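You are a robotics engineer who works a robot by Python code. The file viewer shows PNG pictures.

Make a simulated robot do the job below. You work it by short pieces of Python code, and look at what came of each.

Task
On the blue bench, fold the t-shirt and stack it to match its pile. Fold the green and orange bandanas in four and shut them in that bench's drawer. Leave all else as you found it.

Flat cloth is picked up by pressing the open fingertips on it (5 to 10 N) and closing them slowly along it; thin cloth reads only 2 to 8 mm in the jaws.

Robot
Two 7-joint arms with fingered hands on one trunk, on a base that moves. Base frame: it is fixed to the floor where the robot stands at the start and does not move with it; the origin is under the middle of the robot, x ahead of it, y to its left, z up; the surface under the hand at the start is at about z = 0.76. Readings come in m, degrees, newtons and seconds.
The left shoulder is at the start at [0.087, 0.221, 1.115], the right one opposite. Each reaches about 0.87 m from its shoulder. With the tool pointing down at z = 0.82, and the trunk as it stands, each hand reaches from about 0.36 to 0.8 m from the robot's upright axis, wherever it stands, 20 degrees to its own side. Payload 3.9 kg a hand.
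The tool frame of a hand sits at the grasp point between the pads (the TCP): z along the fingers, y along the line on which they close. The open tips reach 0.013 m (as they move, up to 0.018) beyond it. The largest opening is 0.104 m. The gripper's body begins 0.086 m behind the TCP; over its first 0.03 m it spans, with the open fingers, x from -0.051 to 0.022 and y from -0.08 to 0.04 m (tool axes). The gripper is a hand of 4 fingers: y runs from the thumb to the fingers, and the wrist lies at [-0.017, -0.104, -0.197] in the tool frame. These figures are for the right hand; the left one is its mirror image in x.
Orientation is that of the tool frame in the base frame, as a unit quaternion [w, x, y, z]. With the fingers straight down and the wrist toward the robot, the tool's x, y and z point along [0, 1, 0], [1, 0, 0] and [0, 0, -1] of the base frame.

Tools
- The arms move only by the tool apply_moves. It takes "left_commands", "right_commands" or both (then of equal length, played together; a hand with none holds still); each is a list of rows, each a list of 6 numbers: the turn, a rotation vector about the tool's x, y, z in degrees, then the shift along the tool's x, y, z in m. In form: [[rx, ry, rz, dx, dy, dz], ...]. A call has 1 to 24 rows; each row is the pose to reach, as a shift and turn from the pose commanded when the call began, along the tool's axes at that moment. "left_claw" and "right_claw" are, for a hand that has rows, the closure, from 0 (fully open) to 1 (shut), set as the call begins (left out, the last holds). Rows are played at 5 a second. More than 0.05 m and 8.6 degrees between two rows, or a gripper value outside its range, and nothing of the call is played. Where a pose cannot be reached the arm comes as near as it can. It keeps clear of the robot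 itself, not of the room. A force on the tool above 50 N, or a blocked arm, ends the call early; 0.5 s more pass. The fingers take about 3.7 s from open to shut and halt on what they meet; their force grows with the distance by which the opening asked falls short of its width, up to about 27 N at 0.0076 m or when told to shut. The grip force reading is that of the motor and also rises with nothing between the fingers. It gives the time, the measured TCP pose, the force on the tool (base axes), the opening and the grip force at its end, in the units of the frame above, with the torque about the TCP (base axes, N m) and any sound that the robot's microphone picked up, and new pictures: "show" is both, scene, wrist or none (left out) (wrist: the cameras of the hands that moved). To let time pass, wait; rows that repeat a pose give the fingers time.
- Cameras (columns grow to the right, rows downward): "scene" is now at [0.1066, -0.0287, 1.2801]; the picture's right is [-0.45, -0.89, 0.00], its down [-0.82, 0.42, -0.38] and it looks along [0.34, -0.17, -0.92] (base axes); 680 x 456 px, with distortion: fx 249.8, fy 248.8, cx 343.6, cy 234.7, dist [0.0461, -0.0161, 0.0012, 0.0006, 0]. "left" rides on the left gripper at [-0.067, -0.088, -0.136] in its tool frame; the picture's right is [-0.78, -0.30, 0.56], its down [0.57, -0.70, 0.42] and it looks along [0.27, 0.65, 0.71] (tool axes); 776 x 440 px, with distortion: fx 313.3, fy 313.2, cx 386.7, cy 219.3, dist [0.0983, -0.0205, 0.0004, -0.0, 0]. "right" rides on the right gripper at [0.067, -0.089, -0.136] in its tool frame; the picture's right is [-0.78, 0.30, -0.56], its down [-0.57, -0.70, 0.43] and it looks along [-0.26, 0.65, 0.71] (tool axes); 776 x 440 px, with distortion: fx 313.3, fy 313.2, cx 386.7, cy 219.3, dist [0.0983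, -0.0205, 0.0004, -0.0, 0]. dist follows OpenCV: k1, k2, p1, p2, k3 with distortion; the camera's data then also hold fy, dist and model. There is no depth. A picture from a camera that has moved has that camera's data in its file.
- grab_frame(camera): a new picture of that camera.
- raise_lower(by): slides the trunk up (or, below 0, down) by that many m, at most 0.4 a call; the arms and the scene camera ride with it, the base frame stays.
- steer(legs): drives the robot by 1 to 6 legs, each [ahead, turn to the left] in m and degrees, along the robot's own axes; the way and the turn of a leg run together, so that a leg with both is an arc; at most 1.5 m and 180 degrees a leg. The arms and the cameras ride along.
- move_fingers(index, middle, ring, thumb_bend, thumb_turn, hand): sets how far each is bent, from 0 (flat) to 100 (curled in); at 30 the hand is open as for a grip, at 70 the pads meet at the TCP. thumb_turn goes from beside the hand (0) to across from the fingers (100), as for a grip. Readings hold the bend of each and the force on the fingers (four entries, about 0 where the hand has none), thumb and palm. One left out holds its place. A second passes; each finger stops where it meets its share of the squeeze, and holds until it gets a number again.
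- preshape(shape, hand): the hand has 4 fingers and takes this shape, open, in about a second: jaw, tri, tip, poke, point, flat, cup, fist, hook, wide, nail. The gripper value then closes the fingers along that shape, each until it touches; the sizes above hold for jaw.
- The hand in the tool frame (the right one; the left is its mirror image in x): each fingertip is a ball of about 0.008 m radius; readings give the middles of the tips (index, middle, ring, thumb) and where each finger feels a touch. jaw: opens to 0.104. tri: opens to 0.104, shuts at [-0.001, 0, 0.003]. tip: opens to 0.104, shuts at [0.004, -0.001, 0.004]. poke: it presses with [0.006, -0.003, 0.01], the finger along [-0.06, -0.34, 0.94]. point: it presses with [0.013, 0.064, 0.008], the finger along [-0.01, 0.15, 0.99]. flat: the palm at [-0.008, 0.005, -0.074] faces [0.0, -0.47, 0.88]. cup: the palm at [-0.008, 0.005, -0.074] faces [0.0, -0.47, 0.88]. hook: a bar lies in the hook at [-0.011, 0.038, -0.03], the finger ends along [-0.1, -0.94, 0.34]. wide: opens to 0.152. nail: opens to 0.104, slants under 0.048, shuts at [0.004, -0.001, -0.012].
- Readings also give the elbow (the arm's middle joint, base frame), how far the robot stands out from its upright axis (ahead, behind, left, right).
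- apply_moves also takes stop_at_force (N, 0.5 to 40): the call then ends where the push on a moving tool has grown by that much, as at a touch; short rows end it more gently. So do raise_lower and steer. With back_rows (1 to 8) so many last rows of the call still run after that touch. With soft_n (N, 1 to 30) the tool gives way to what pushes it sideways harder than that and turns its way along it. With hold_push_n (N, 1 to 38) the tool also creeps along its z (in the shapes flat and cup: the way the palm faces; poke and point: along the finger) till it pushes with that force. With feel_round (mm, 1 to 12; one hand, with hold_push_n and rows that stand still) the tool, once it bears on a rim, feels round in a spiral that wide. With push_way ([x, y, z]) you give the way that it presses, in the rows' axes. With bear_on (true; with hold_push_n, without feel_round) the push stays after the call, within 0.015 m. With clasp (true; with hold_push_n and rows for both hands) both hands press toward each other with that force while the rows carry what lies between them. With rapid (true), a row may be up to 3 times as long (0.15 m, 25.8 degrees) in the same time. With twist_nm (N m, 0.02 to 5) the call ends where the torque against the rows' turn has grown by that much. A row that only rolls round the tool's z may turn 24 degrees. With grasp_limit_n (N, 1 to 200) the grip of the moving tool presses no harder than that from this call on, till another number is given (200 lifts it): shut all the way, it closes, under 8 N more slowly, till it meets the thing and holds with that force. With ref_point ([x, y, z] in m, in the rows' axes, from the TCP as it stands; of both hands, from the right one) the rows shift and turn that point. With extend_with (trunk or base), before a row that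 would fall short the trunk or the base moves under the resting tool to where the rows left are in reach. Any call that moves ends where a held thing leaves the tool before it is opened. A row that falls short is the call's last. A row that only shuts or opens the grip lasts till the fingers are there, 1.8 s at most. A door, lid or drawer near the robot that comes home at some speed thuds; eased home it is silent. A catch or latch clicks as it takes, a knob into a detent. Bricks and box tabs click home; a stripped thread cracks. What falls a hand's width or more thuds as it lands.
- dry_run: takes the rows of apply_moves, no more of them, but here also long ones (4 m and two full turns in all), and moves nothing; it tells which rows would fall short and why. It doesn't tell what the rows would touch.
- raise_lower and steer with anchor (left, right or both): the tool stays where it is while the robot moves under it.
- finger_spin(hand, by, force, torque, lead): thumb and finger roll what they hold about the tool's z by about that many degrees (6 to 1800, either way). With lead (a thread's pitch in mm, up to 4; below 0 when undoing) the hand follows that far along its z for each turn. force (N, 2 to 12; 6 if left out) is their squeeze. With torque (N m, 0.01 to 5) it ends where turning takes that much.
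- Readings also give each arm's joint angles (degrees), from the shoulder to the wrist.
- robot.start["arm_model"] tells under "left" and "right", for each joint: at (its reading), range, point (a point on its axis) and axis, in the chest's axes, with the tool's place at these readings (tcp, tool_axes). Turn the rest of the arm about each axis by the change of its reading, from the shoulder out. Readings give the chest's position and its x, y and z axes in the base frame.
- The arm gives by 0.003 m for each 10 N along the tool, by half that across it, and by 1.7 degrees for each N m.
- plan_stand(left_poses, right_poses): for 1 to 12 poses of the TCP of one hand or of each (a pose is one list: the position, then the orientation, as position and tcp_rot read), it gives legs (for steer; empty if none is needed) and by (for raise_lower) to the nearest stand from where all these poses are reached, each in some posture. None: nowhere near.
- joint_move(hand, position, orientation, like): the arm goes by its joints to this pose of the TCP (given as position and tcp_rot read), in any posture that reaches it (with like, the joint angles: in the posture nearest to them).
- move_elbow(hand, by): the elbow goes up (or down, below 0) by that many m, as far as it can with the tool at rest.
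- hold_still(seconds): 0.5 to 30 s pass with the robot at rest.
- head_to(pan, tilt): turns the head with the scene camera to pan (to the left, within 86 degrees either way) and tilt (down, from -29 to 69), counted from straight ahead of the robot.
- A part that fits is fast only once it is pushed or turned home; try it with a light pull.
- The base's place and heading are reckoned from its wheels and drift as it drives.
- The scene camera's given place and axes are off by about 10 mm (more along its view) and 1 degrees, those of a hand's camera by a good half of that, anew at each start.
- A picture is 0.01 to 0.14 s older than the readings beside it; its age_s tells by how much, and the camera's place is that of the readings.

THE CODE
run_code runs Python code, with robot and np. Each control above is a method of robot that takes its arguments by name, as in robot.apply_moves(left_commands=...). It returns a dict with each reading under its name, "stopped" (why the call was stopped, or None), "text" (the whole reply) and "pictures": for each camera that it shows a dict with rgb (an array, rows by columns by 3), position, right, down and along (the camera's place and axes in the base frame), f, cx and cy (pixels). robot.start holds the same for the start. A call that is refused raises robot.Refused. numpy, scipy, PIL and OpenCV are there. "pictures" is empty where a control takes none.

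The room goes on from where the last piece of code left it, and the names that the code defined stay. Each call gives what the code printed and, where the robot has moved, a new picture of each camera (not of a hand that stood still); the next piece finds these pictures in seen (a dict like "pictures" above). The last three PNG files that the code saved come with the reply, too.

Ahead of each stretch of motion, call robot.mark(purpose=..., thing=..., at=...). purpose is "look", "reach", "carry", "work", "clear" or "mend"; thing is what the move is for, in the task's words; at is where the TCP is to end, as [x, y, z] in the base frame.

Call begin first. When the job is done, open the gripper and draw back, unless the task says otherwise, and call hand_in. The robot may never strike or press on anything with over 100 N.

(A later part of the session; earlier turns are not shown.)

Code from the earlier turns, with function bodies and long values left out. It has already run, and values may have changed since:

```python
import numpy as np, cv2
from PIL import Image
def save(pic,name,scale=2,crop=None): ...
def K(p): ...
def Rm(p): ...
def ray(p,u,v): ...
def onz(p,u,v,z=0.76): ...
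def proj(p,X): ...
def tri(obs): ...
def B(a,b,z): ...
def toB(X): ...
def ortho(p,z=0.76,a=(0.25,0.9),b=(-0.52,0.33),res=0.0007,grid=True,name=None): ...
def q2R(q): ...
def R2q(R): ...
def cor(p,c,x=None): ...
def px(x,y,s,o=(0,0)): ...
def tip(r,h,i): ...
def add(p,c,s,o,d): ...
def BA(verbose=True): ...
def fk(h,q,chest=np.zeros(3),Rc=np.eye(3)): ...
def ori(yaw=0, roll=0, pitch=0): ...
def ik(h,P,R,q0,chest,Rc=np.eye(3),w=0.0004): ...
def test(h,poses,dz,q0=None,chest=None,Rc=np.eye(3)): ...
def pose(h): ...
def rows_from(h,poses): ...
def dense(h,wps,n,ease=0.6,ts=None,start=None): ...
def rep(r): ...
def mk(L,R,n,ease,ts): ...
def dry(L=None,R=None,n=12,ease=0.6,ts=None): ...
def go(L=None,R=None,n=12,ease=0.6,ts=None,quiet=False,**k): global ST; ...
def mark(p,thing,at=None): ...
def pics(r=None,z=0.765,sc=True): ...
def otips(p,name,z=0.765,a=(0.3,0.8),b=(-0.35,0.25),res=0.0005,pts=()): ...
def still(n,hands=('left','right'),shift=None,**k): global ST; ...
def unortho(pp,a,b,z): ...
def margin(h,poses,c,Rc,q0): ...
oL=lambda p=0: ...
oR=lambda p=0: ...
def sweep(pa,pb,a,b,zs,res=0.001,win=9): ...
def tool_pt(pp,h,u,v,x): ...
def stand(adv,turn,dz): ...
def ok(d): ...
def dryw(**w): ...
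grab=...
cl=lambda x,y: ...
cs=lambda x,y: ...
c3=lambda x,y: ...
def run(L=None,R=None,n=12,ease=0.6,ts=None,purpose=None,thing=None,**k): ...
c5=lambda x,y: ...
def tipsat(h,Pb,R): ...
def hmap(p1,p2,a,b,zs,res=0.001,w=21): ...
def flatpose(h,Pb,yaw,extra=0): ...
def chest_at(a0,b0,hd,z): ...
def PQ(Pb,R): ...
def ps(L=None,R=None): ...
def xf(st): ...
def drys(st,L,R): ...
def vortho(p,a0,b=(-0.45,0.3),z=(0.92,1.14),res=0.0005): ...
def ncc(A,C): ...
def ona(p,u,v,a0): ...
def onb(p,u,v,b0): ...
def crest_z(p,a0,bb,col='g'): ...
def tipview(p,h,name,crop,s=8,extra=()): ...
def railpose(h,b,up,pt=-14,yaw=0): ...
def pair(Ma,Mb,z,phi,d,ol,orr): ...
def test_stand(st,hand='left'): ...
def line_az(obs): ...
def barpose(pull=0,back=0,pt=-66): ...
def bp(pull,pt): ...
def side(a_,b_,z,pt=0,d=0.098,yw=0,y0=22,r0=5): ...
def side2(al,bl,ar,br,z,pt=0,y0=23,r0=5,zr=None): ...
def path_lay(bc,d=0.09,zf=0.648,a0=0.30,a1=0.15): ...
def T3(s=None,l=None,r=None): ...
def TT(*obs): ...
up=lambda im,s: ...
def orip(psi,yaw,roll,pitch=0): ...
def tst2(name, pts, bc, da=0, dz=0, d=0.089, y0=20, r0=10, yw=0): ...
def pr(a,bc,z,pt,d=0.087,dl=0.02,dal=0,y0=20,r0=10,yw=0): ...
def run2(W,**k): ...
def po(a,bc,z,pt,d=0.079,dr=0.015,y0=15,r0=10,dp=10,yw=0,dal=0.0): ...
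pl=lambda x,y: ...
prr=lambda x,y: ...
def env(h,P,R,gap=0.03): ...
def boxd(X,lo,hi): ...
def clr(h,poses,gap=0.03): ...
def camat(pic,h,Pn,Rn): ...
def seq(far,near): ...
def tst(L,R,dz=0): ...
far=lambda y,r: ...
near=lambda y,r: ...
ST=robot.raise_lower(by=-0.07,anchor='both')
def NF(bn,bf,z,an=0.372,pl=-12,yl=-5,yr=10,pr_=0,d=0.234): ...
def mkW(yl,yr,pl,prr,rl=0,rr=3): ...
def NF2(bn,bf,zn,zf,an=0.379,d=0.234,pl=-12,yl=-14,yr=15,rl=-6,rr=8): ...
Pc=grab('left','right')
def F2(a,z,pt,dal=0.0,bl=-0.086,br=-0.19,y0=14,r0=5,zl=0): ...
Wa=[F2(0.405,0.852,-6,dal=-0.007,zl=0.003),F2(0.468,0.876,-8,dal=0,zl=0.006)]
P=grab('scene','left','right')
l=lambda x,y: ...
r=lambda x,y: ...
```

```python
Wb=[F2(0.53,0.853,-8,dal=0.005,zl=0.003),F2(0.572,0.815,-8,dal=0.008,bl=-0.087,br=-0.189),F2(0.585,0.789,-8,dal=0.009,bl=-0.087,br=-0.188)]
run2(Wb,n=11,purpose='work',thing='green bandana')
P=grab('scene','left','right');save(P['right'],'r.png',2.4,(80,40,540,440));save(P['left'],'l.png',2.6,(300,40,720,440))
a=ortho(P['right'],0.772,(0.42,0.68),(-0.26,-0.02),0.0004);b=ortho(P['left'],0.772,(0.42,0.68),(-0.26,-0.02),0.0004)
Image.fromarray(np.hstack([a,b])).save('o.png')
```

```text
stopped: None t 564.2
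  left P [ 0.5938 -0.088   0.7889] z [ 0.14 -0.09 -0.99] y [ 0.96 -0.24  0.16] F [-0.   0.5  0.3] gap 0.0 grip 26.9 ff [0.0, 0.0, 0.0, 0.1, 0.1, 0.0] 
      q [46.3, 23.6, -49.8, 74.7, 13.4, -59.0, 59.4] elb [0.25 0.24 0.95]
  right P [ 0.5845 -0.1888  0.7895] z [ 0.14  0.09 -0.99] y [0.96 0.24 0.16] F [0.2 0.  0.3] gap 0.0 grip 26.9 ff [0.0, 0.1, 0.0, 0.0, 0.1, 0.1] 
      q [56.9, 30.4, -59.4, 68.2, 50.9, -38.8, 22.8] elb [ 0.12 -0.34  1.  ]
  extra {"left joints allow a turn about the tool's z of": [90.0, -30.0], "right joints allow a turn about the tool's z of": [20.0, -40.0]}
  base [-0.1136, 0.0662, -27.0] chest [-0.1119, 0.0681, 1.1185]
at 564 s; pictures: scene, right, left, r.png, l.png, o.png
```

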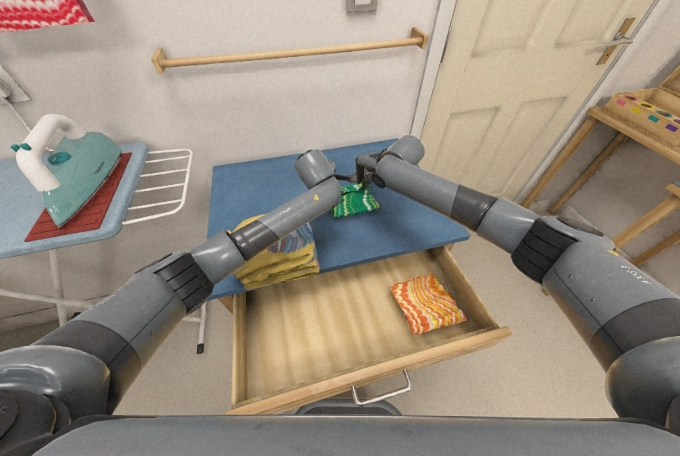

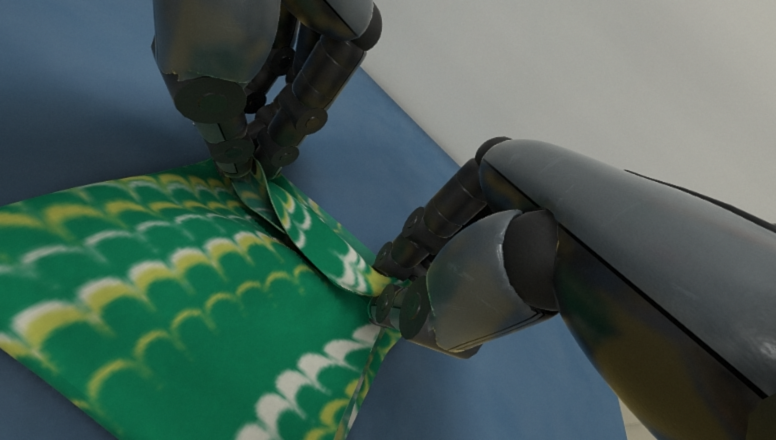

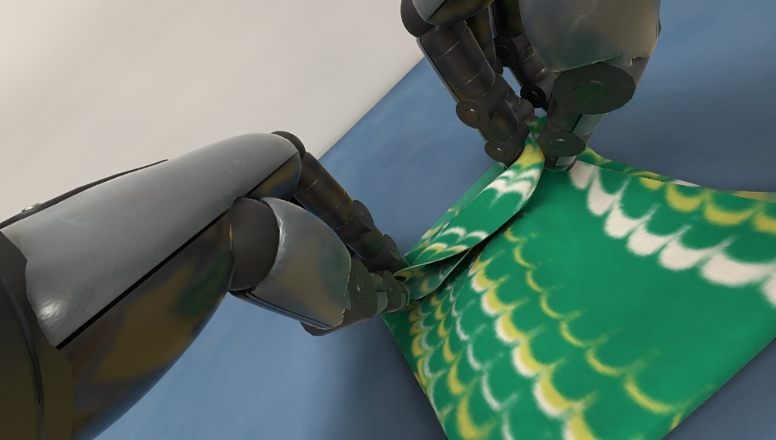

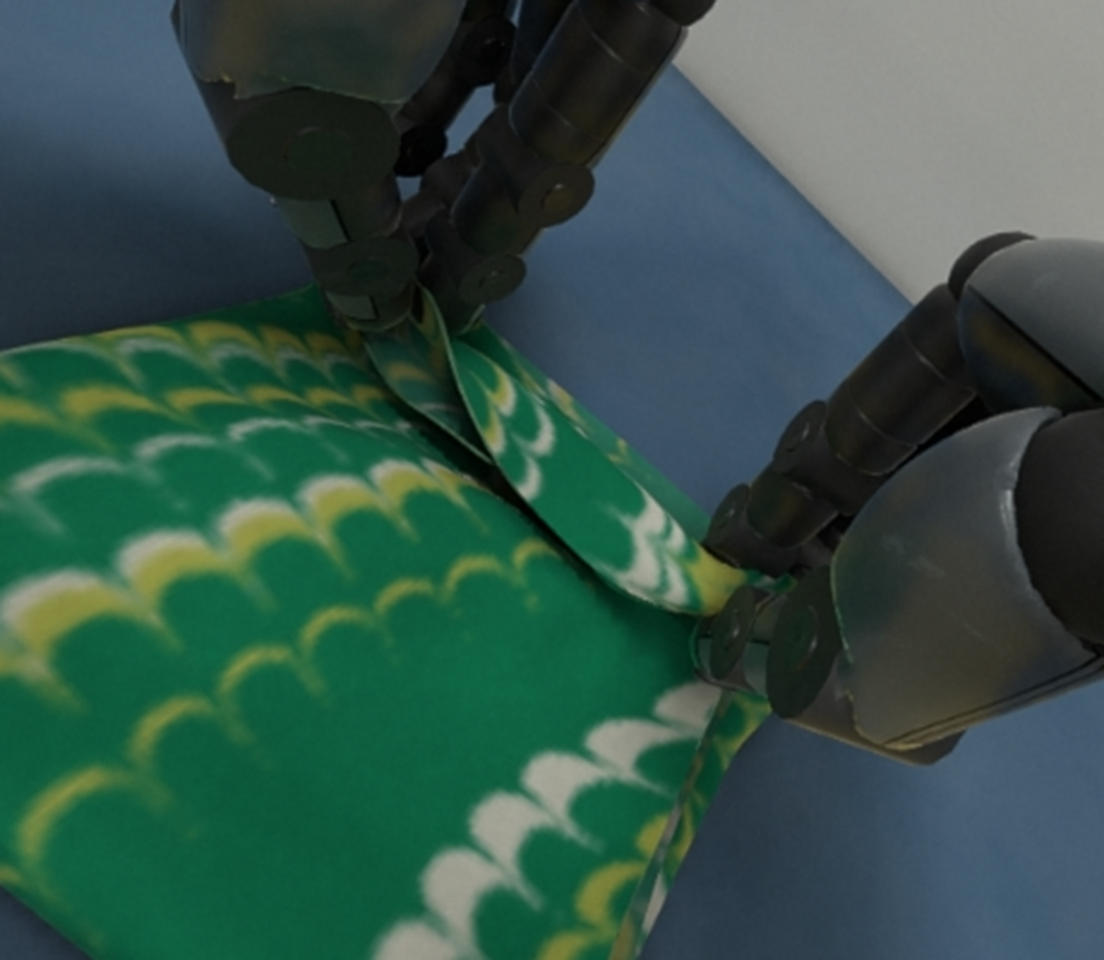

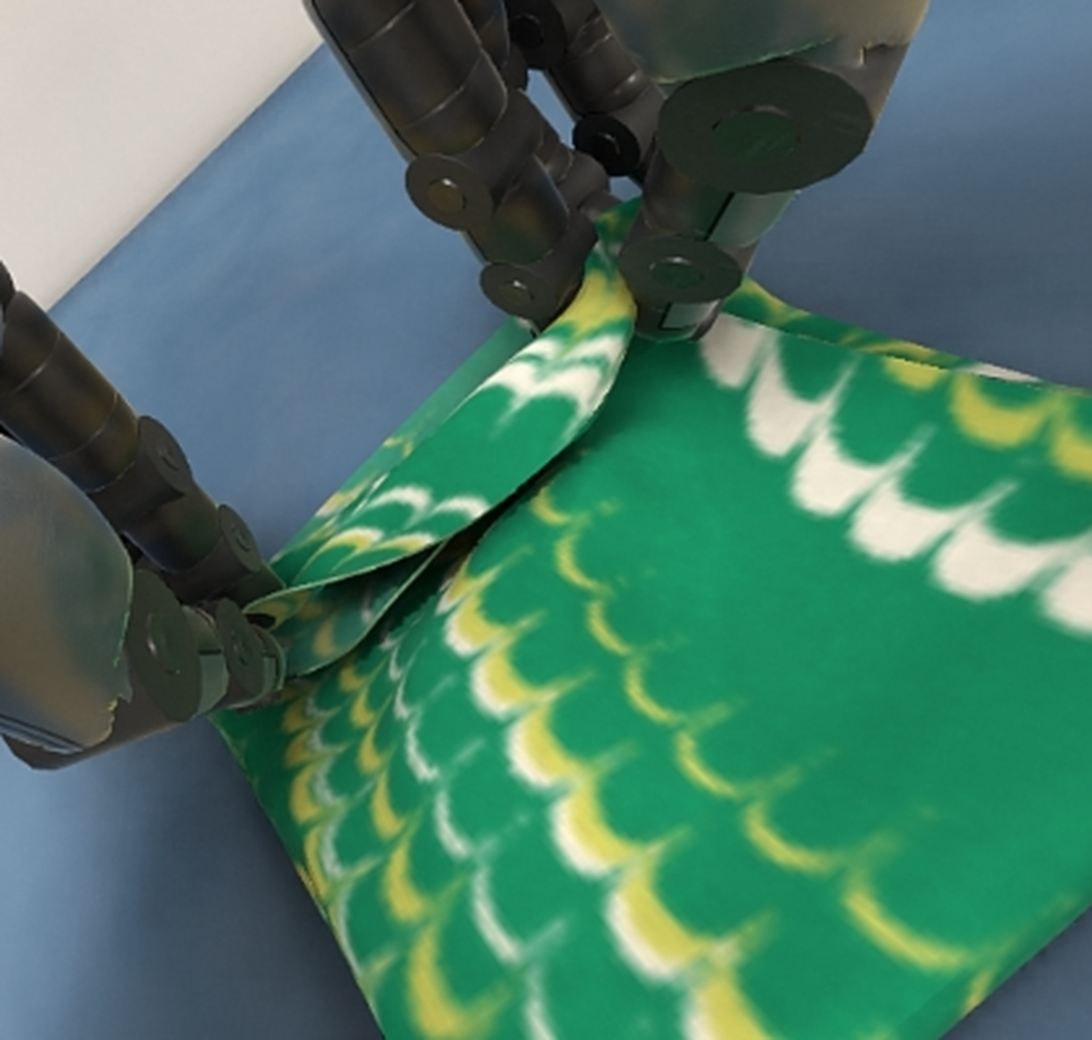

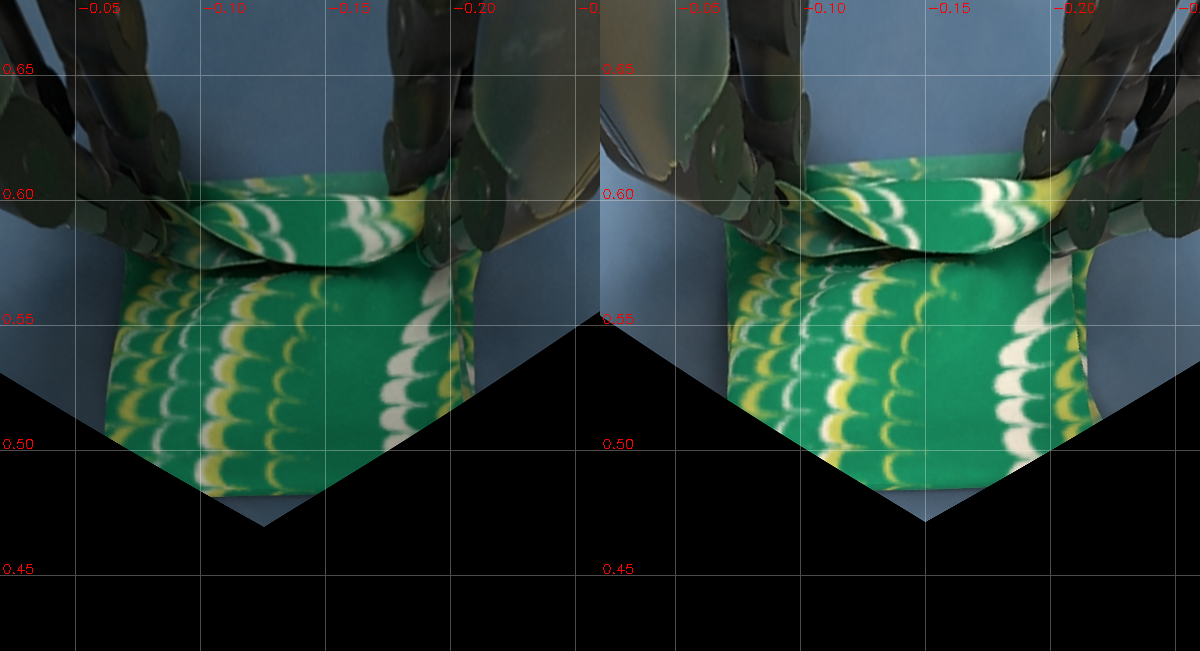

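```python
mark('clear','green bandana',B(0.62,-0.14,0.79))
still(5,shift={'left':B(0.0,0,-0.004),'right':B(0.0,0,-0.004)},_m=3,left_claw=0.78,right_claw=0.78)
Wc=[F2(0.60,0.7835,-8,dal=0.008,bl=-0.089,br=-0.186),F2(0.635,0.783,-10,dal=0.007,bl=-0.089,br=-0.186),F2(0.638,0.805,-10,dal=0.006,bl=-0.089,br=-0.186),F2(0.59,0.84,-8,dal=0.005,bl=-0.089,br=-0.186),F2(0.52,0.835,-3,dal=0.004,bl=-0.089,br=-0.186)]
run2(Wc,n=18,ts=[.15,.42,.58,.8,1],purpose='work',thing='green bandana')
P=grab('scene','left','right');save(P['right'],'r.png',2.4,(80,40,540,440));save(P['left'],'l.png',2.6,(300,40,720,440))
a=ortho(P['right'],0.772,(0.42,0.68),(-0.26,-0.02),0.0004);b=ortho(P['left'],0.772,(0.42,0.68),(-0.26,-0.02),0.0004)
Image.fromarray(np.hstack([a,b])).save('o.png')
```

```text
stopped: None t 565.4
  left P [ 0.5941 -0.0868  0.7843] z [ 0.14 -0.09 -0.99] y [ 0.96 -0.24  0.16] F [0.2 0.5 0.1] gap 0.0235 grip 0.2 ff [0.1, 0.0, 0.0, 0.0, 0.1, 0.0] 
      q [46.0, 23.5, -49.9, 74.3, 13.1, -58.5, 59.6] elb [0.25 0.24 0.95]
  right P [ 0.5852 -0.189   0.7851] z [ 0.14  0.09 -0.99] y [0.96 0.24 0.16] F [ 0.4 -0.5  0.4] gap 0.0238 grip 0.0 ff [0.0, 0.1, 0.0, 0.0, 0.1, 0.1] 
      q [56.8, 30.0, -59.5, 67.5, 51.0, -38.4, 22.6] elb [ 0.12 -0.33  1.  ]
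  extra {'left_mean force': [0.23, 0.36, 0.19], 'right_mean force': [0.33, -0.53, 0.35], "left joints allow a turn about the tool's z of": [90.0, -30.0], "right joints allow a turn about the tool's z of": [20.0, -40.0]}
  base [-0.1136, 0.0662, -27.0] chest [-0.1117, 0.0681, 1.1185]
stopped: None t 569.5
  left P [ 0.5233 -0.0896  0.8352] z [ 0.05 -0.09 -0.99] y [ 0.97 -0.24  0.07] F [ 0.2  0.2 -0.2] gap 0.0235 grip 0.1 ff [0.1, 0.0, 0.0, 0.0, 0.0, 0.0] 
      q [43.5, 27.6, -47.7, 93.9, 17.8, -75.1, 61.2] elb [0.24 0.26 0.95]
  right P [ 0.5193 -0.1852  0.8347] z [ 0.05  0.09 -0.99] y [0.97 0.24 0.07] F [ 0.1 -0.4 -0.1] gap 0.0235 grip 0.1 ff [0.1, 0.0, 0.0, 0.0, 0.0, 0.0] 
      q [54.7, 42.5, -57.9, 90.2, 51.9, -50.8, 31.3] elb [ 0.09 -0.39  1.02]
  extra {"left joints allow a turn about the tool's z of": [120.0, -30.0], "right joints allow a turn about the tool's z of": [20.0, -70.0]}
  base [-0.1136, 0.0662, -27.0] chest [-0.1118, 0.0681, 1.1184]
at 569 s; pictures: scene, right, left, r.png, l.png, o.png
```

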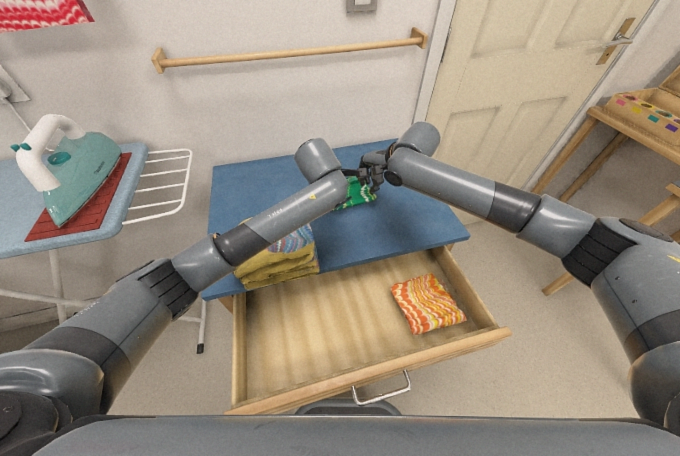

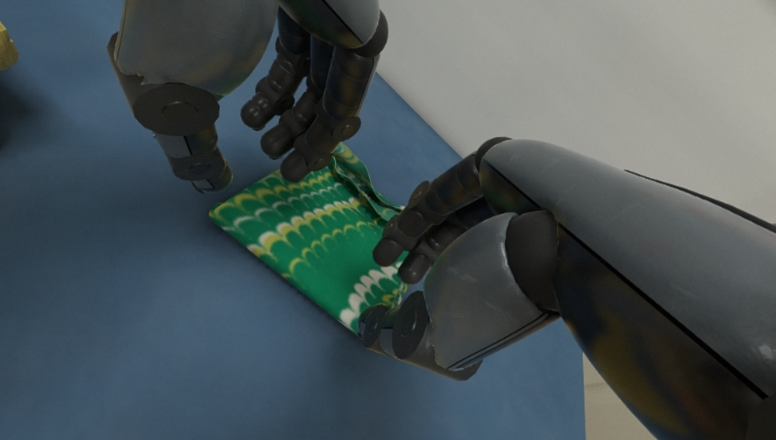

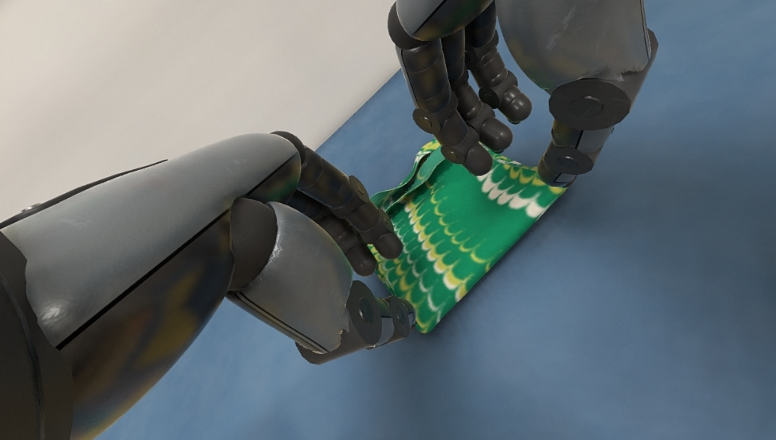

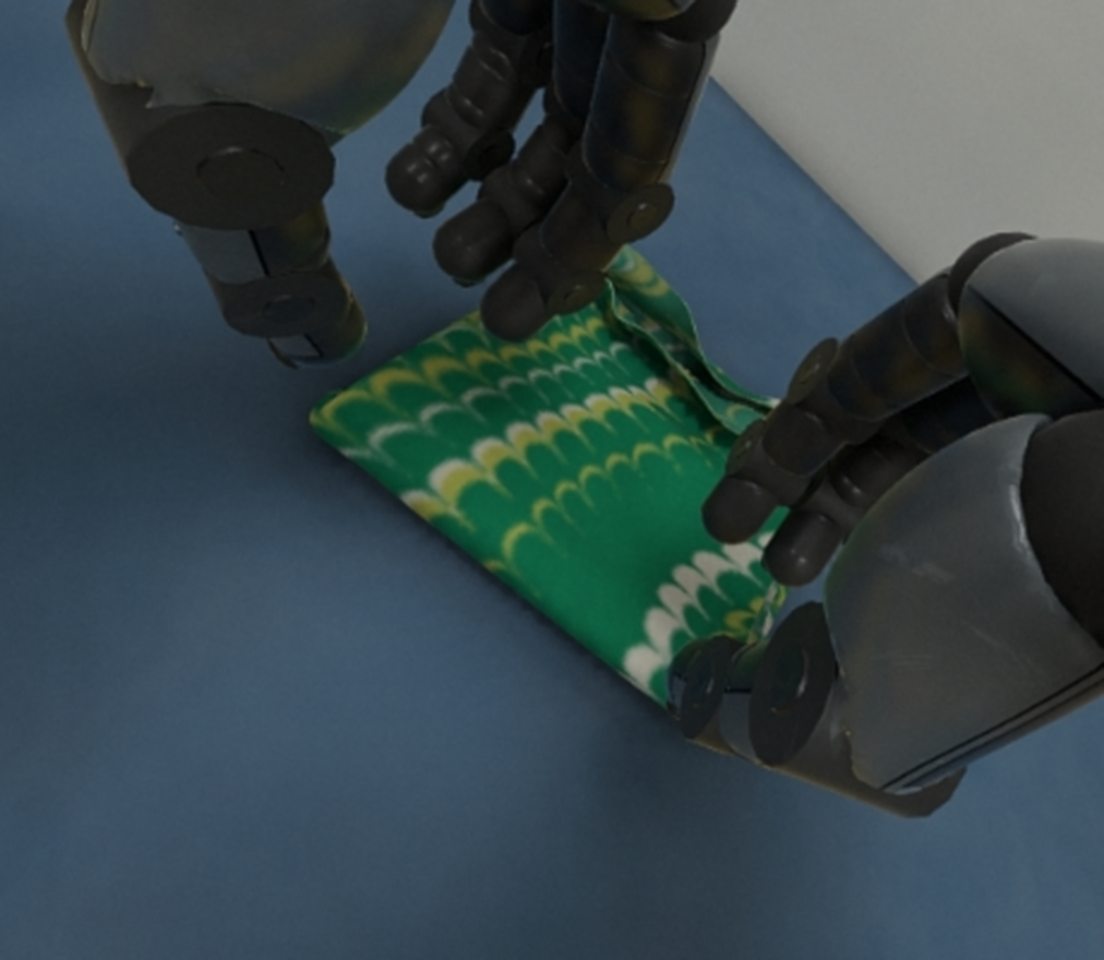

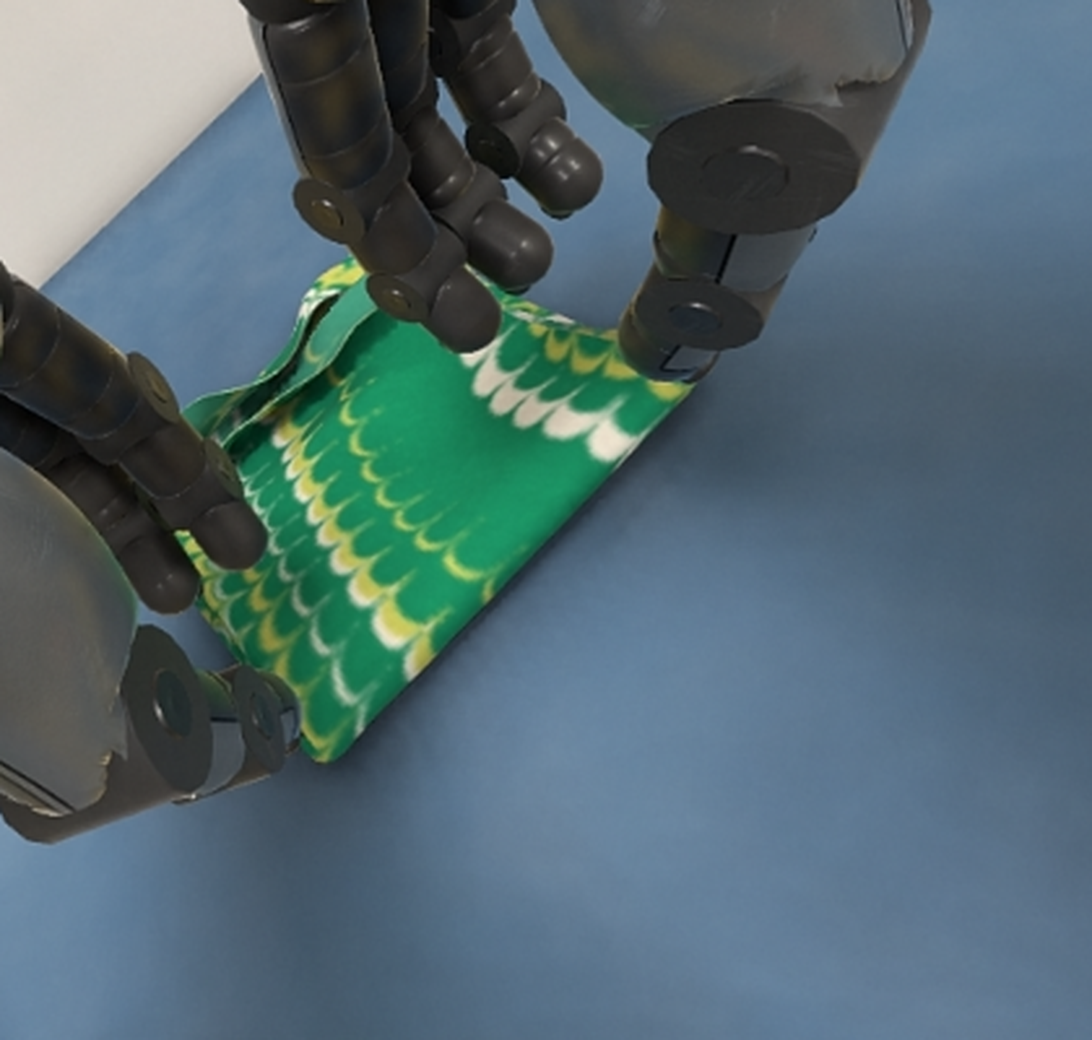

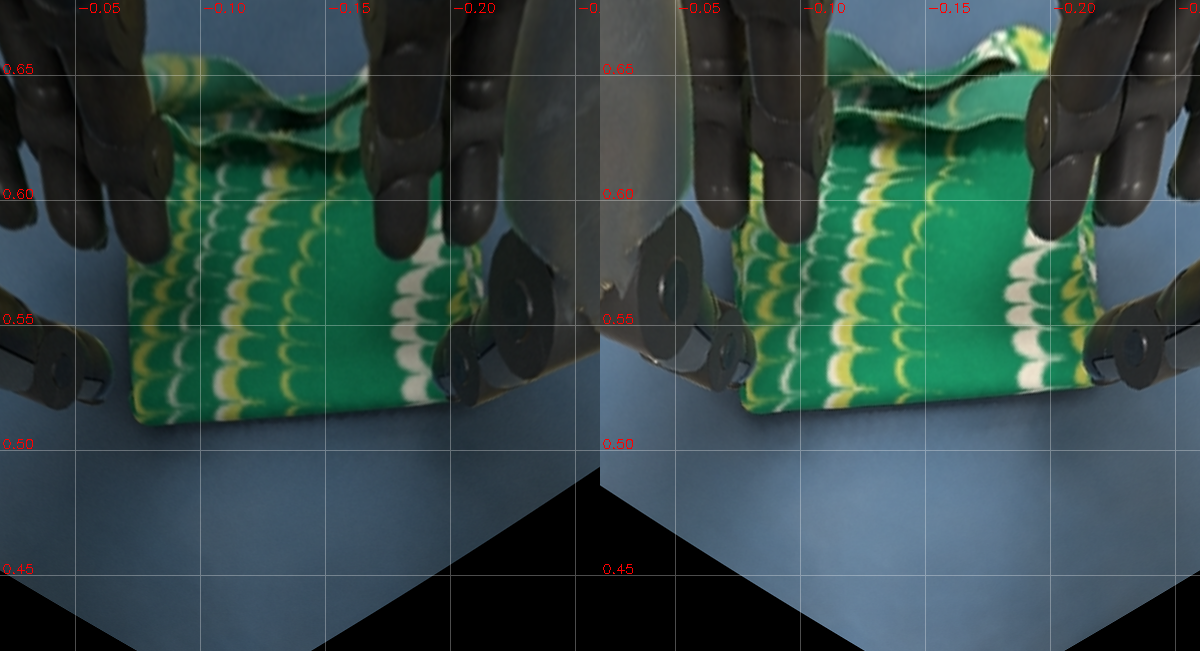

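```python
save(P['left'],'l.png',9,(360,130,480,250));save(P['right'],'r.png',9,(310,130,430,250))
ortho(P['scene'],0.772,(0.42,0.68),(-0.26,-0.02),0.0004,name='s.png')
l=lambda x,y:(P['left'],300+x/2.6,40+y/2.6);r=lambda x,y:(P['right'],80+x/2.4,40+y/2.4)
print('spineL',TT(l(325,760),r(310,418)))
```

```text
spineL (array([ 0.502, -0.084,  0.796]), array([0.0017, 0.0017]))
at 569 s; pictures: l.png, r.png, s.png
```

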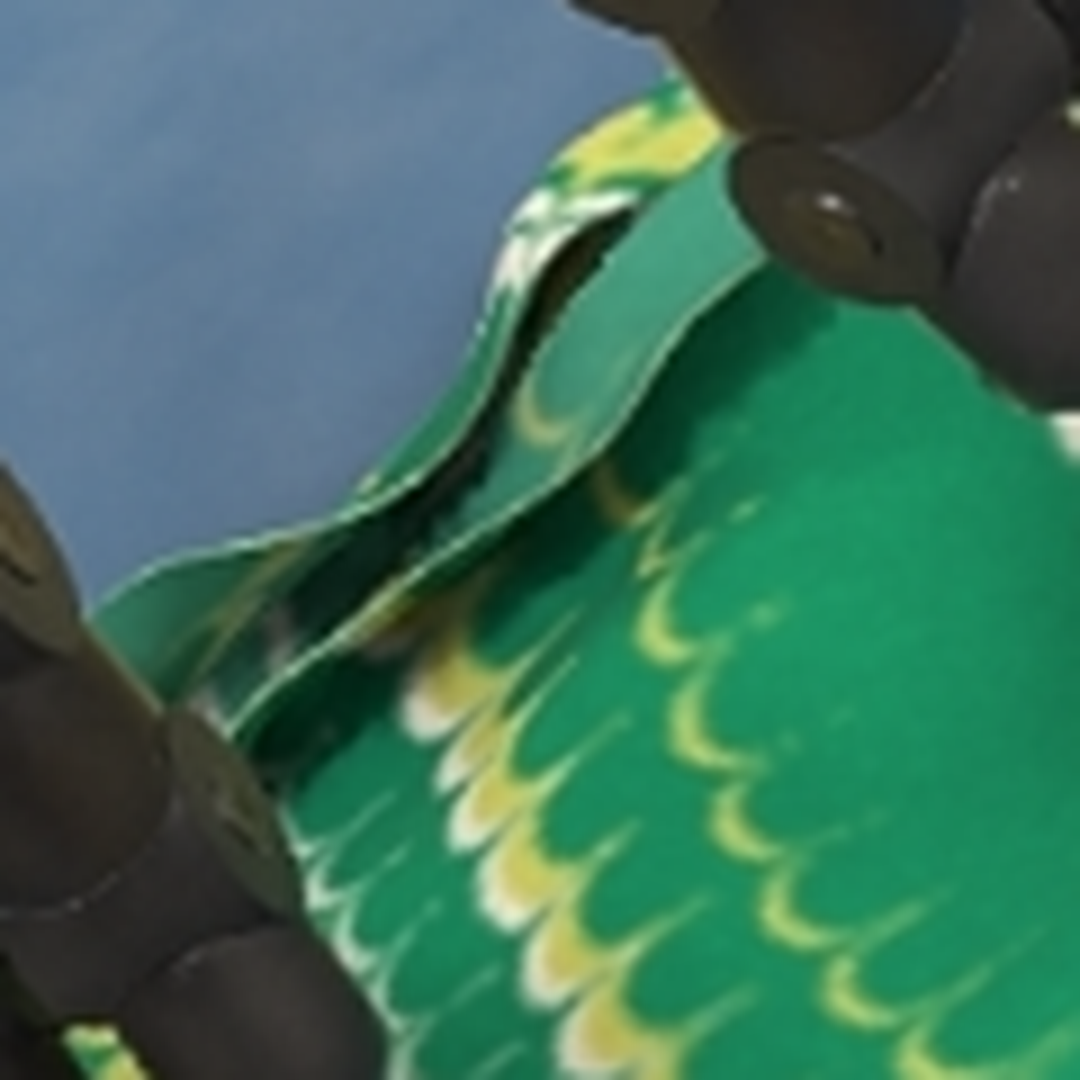

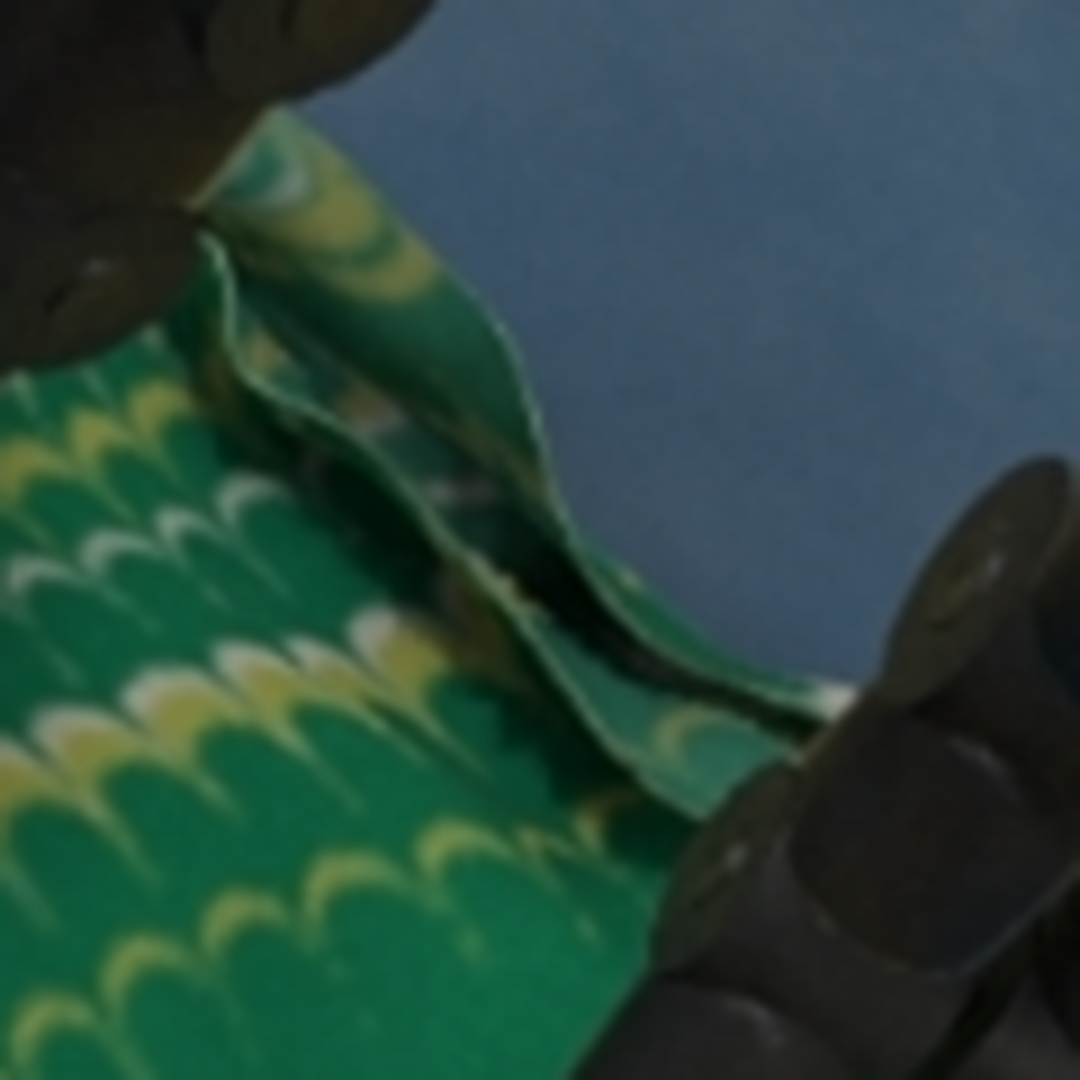

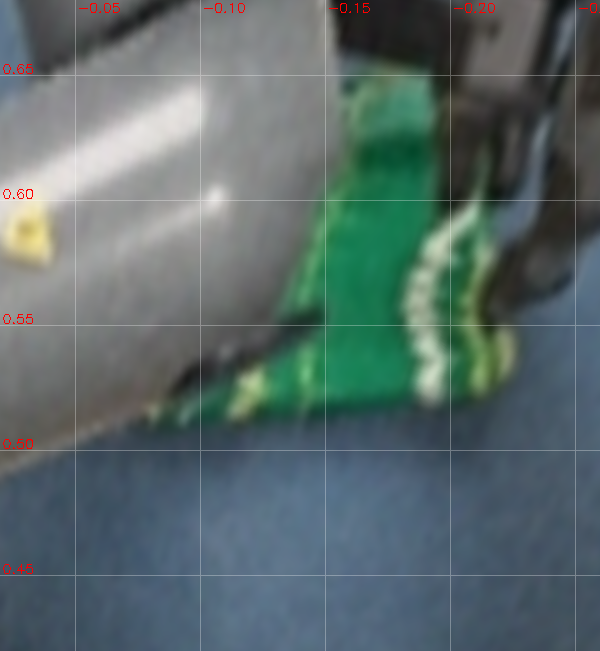

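```python
l=lambda x,y:(P['left'],360+x/9,130+y/9);r=lambda x,y:(P['right'],310+x/9,130+y/9)
print('upper edge',TT(l(400,590),r(500,585)))
print('inner curl',TT(l(370,485),r(628,578)))
print('arc on lip',TT(l(535,425),r(680,735)))
print('flap scallop',TT(l(420,720),r(375,630)))
print('flap scallop2',TT(l(665,645),r(455,835)))
```

```text
upper edge (array([ 0.596, -0.135,  0.802]), array([0.002, 0.002]))
inner curl (array([ 0.622, -0.142,  0.791]), array([0.0024, 0.0024]))
arc on lip (array([ 0.606, -0.156,  0.796]), array([0.0026, 0.0026]))
flap scallop (array([ 0.597, -0.129,  0.788]), array([0.0024, 0.0024]))
flap scallop2 (array([ 0.576, -0.148,  0.796]), array([0.0013, 0.0013]))
at 569 s; pictures: none, as the robot has not moved
```

```python
def F3(a,z,pt,dal=0.004,bl=-0.099,br=-0.186,y0=13,r0=5): return F2(a,z,pt,dal=dal,bl=bl,br=br,y0=y0,r0=r0)
run2([F3(0.55,0.812,-4.5),F3(0.56,0.782,-4.5)],n=8,purpose='work',thing='green bandana')
still(4,shift={'left':B(0,0,-0.003),'right':B(0,0,-0.003)},_m=2,hold_push_n=3)
P=grab('left','right');save(P['right'],'r.png',2.4,(80,40,540,440));save(P['left'],'l.png',2.6,(300,40,720,440))
print(ST['left_bend'],ST['right_bend'])
for h in ('left','right'): print([toB(tip(ST,h,i)).round(3).tolist() for i in range(4)])
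```

```text
stopped: None t 571.4
  left P [ 0.5653 -0.0989  0.7821] z [ 0.07 -0.08 -0.99] y [ 0.97 -0.22  0.09] F [0.1 0.2 0.4] gap 0.0235 grip 0.0 ff [0.0, 0.0, 0.0, 0.0, 0.0, 0.0] 
      q [45.5, 22.7, -50.3, 77.9, 15.2, -64.3, 61.2] elb [0.24 0.24 0.95]
  right P [ 0.5606 -0.1856  0.7819] z [ 0.07  0.08 -0.99] y [0.97 0.23 0.09] F [ 0.5 -0.2  0.2] gap 0.0235 grip 0.0 ff [0.0, 0.0, 0.0, 0.0, 0.0, 0.0] 
      q [56.0, 32.9, -60.6, 73.4, 50.9, -43.2, 26.7] elb [ 0.11 -0.35  1.  ]
  extra {"left joints allow a turn about the tool's z of": [90.0, -10.0], "right joints allow a turn about the tool's z of": [10.0, -50.0]}
  base [-0.1136, 0.0662, -27.0] chest [-0.1115, 0.0681, 1.1185]
stopped: None t 572.7
  left P [ 0.5647 -0.099   0.7788] z [ 0.07 -0.09 -0.99] y [ 0.97 -0.22  0.09] F [-0.6  0.5  4.4] gap 0.0213 grip 0.2 ff [0.0, 0.0, 0.0, 0.1, 0.0, 0.1] 
      q [45.4, 22.4, -50.5, 77.2, 15.0, -63.8, 61.3] elb [0.24 0.24 0.94]
  right P [ 0.5594 -0.1858  0.7763] z [ 0.07  0.08 -0.99] y [0.97 0.22 0.09] F [ 0.6 -0.3  1.8] gap 0.0238 grip 0.2 ff [0.1, 0.0, 0.0, 0.0, 0.0, 0.1] 
      q [55.6, 32.5, -60.8, 72.6, 50.5, -42.5, 26.5] elb [ 0.11 -0.35  1.  ]
  extra {'left_mean force': [-0.43, 0.4, 3.47], 'right_mean force': [0.47, -0.23, 1.44], "left joints allow a turn about the tool's z of": [90.0, -10.0], "right joints allow a turn about the tool's z of": [10.0, -50.0]}
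  base [-0.1136, 0.0662, -27.0] chest [-0.1128, 0.0681, 1.1186]
[61.0, 61.0, 61.0, 62.0, 100.0] [61.0, 61.0, 61.0, 61.0, 100.0]
[[0.582, -0.111, 0.777], [0.587, -0.093, 0.776], [0.591, -0.073, 0.777], [0.545, -0.094, 0.775]]
[[0.576, -0.173, 0.774], [0.581, -0.192, 0.773], [0.586, -0.212, 0.776], [0.541, -0.19, 0.773]]
at 573 s; pictures: scene, right, left, r.png, l.png
```

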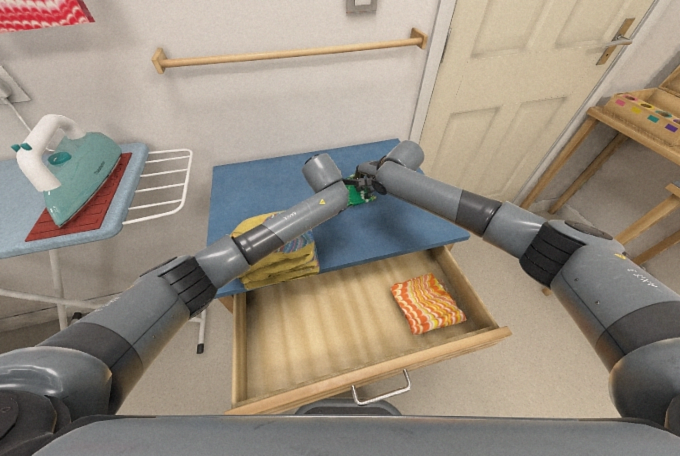

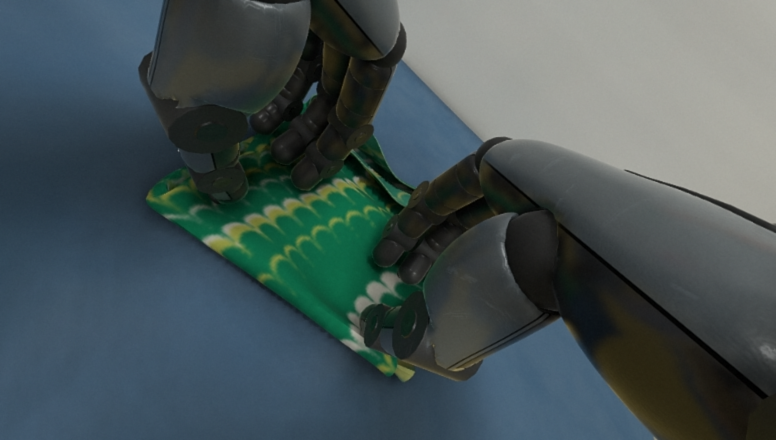

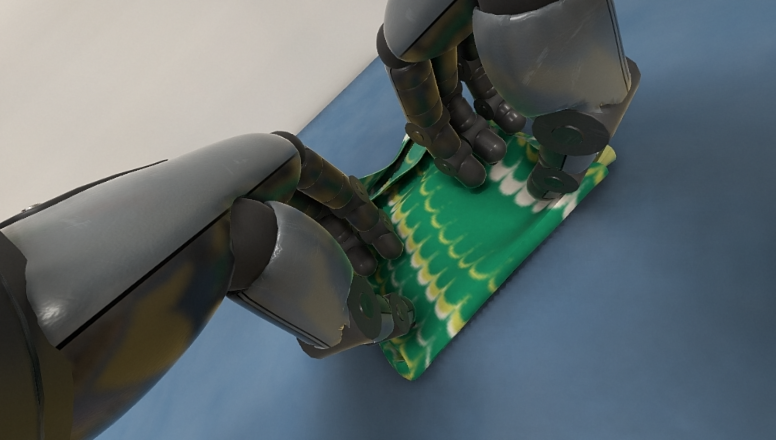

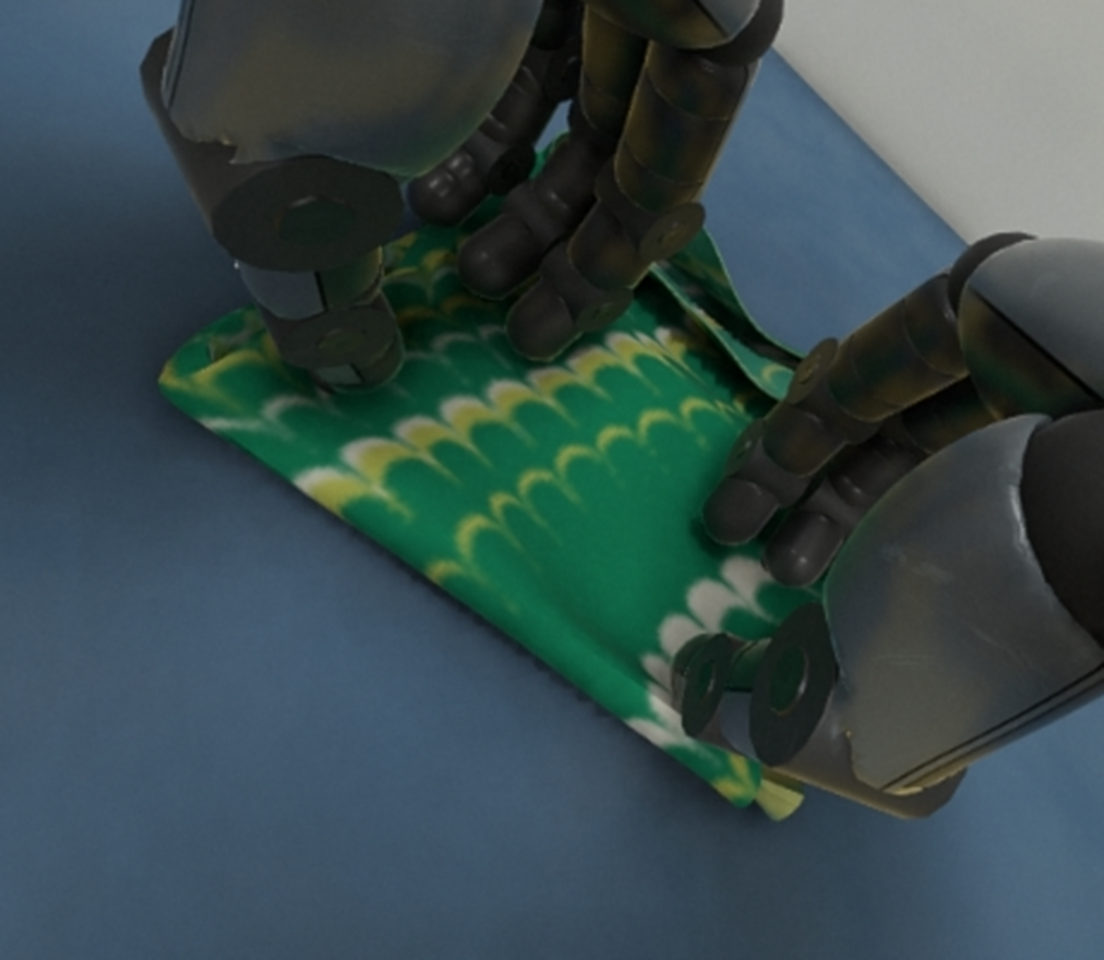

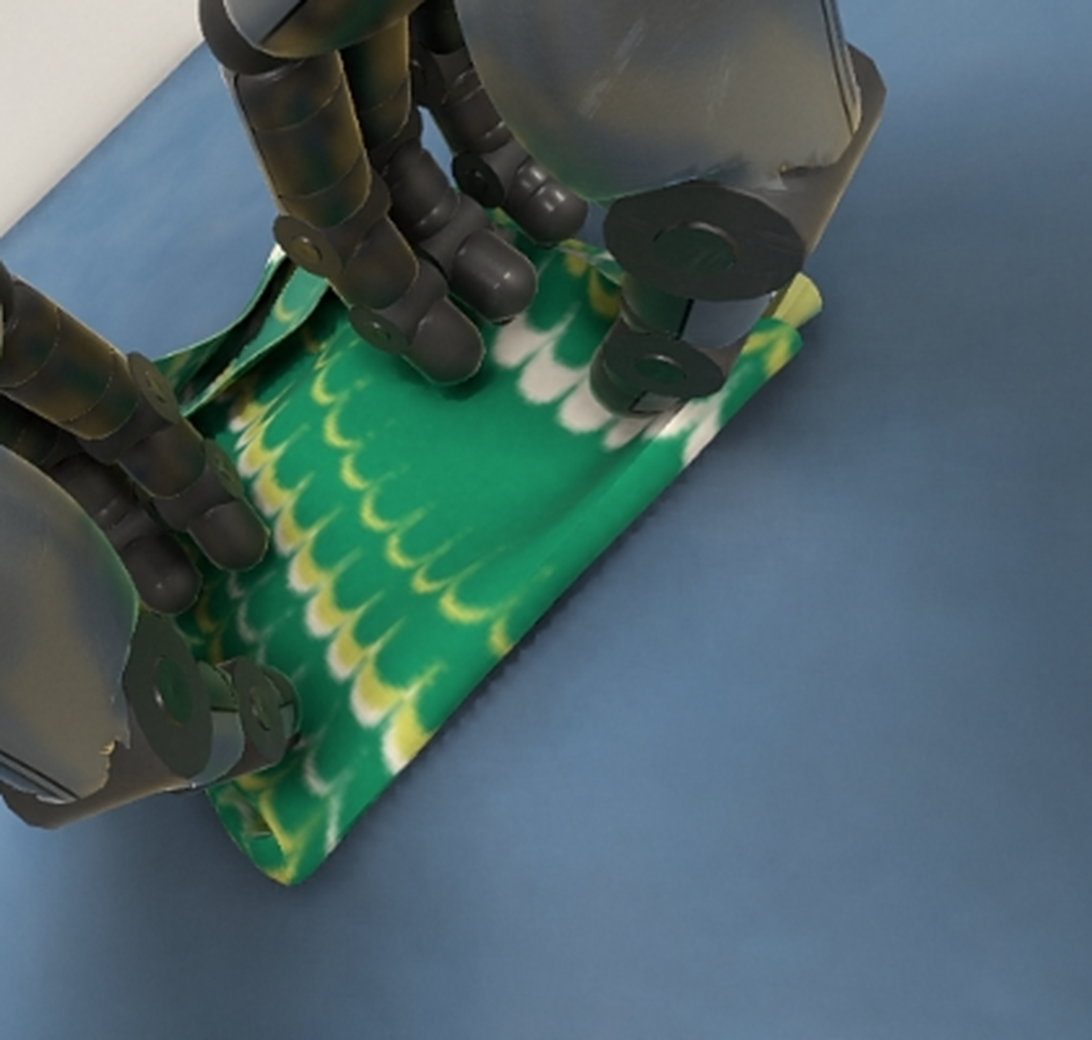

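```python
mark('work','green bandana',pose('right')[0])
ST=robot.move_fingers(index=20,middle=20,ring=20,hand='right')
ST=robot.move_fingers(index=20,middle=20,ring=20,hand='left');rep(ST)
P=grab('left','right');save(P['right'],'r.png',2.4,(80,40,540,440));save(P['left'],'l.png',2.6,(300,40,720,440))
print(ST['left_bend'],ST['right_bend'])
for h in ('left','right'): print([toB(tip(ST,h,i)).round(3).tolist() for i in range(4)])
```

```text
stopped: None t 575.3
  left P [ 0.5649 -0.099   0.7785] z [ 0.07 -0.09 -0.99] y [ 0.97 -0.22  0.09] F [-0.   0.5  3.5] gap 0.0756 grip 0.1 ff [0.1, 0.1, 0.0, 0.0, 0.0, 0.0] 
      q [45.4, 22.4, -50.5, 77.2, 15.0, -63.7, 61.3] elb [0.24 0.24 0.94]
  right P [ 0.5594 -0.1858  0.7763] z [ 0.07  0.08 -0.99] y [0.97 0.22 0.09] F [ 0.7 -0.3  2.4] gap 0.0781 grip 0.1 ff [0.0, 0.0, 0.0, 0.0, 0.0, 0.0] 
      q [55.6, 32.5, -60.8, 72.7, 50.6, -42.6, 26.5] elb [ 0.11 -0.35  1.  ]
  extra {'left_mean force': [0.13, 0.26, 3.52], 'right_mean force': [0.68, -0.5, 2.42]}
  base [-0.1136, 0.0662, -27.0] chest [-0.1127, 0.0681, 1.1186]
[24.0, 24.0, 25.0, 51.0, 100.0] [21.0, 20.0, 20.0, 61.0, 100.0]
[[0.628, -0.127, 0.787], [0.636, -0.104, 0.78], [0.638, -0.078, 0.784], [0.545, -0.094, 0.773]]
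[[0.626, -0.156, 0.788], [0.636, -0.179, 0.782], [0.639, -0.205, 0.786], [0.54, -0.19, 0.772]]
at 576 s; pictures: scene, right, left, r.png, l.png
```

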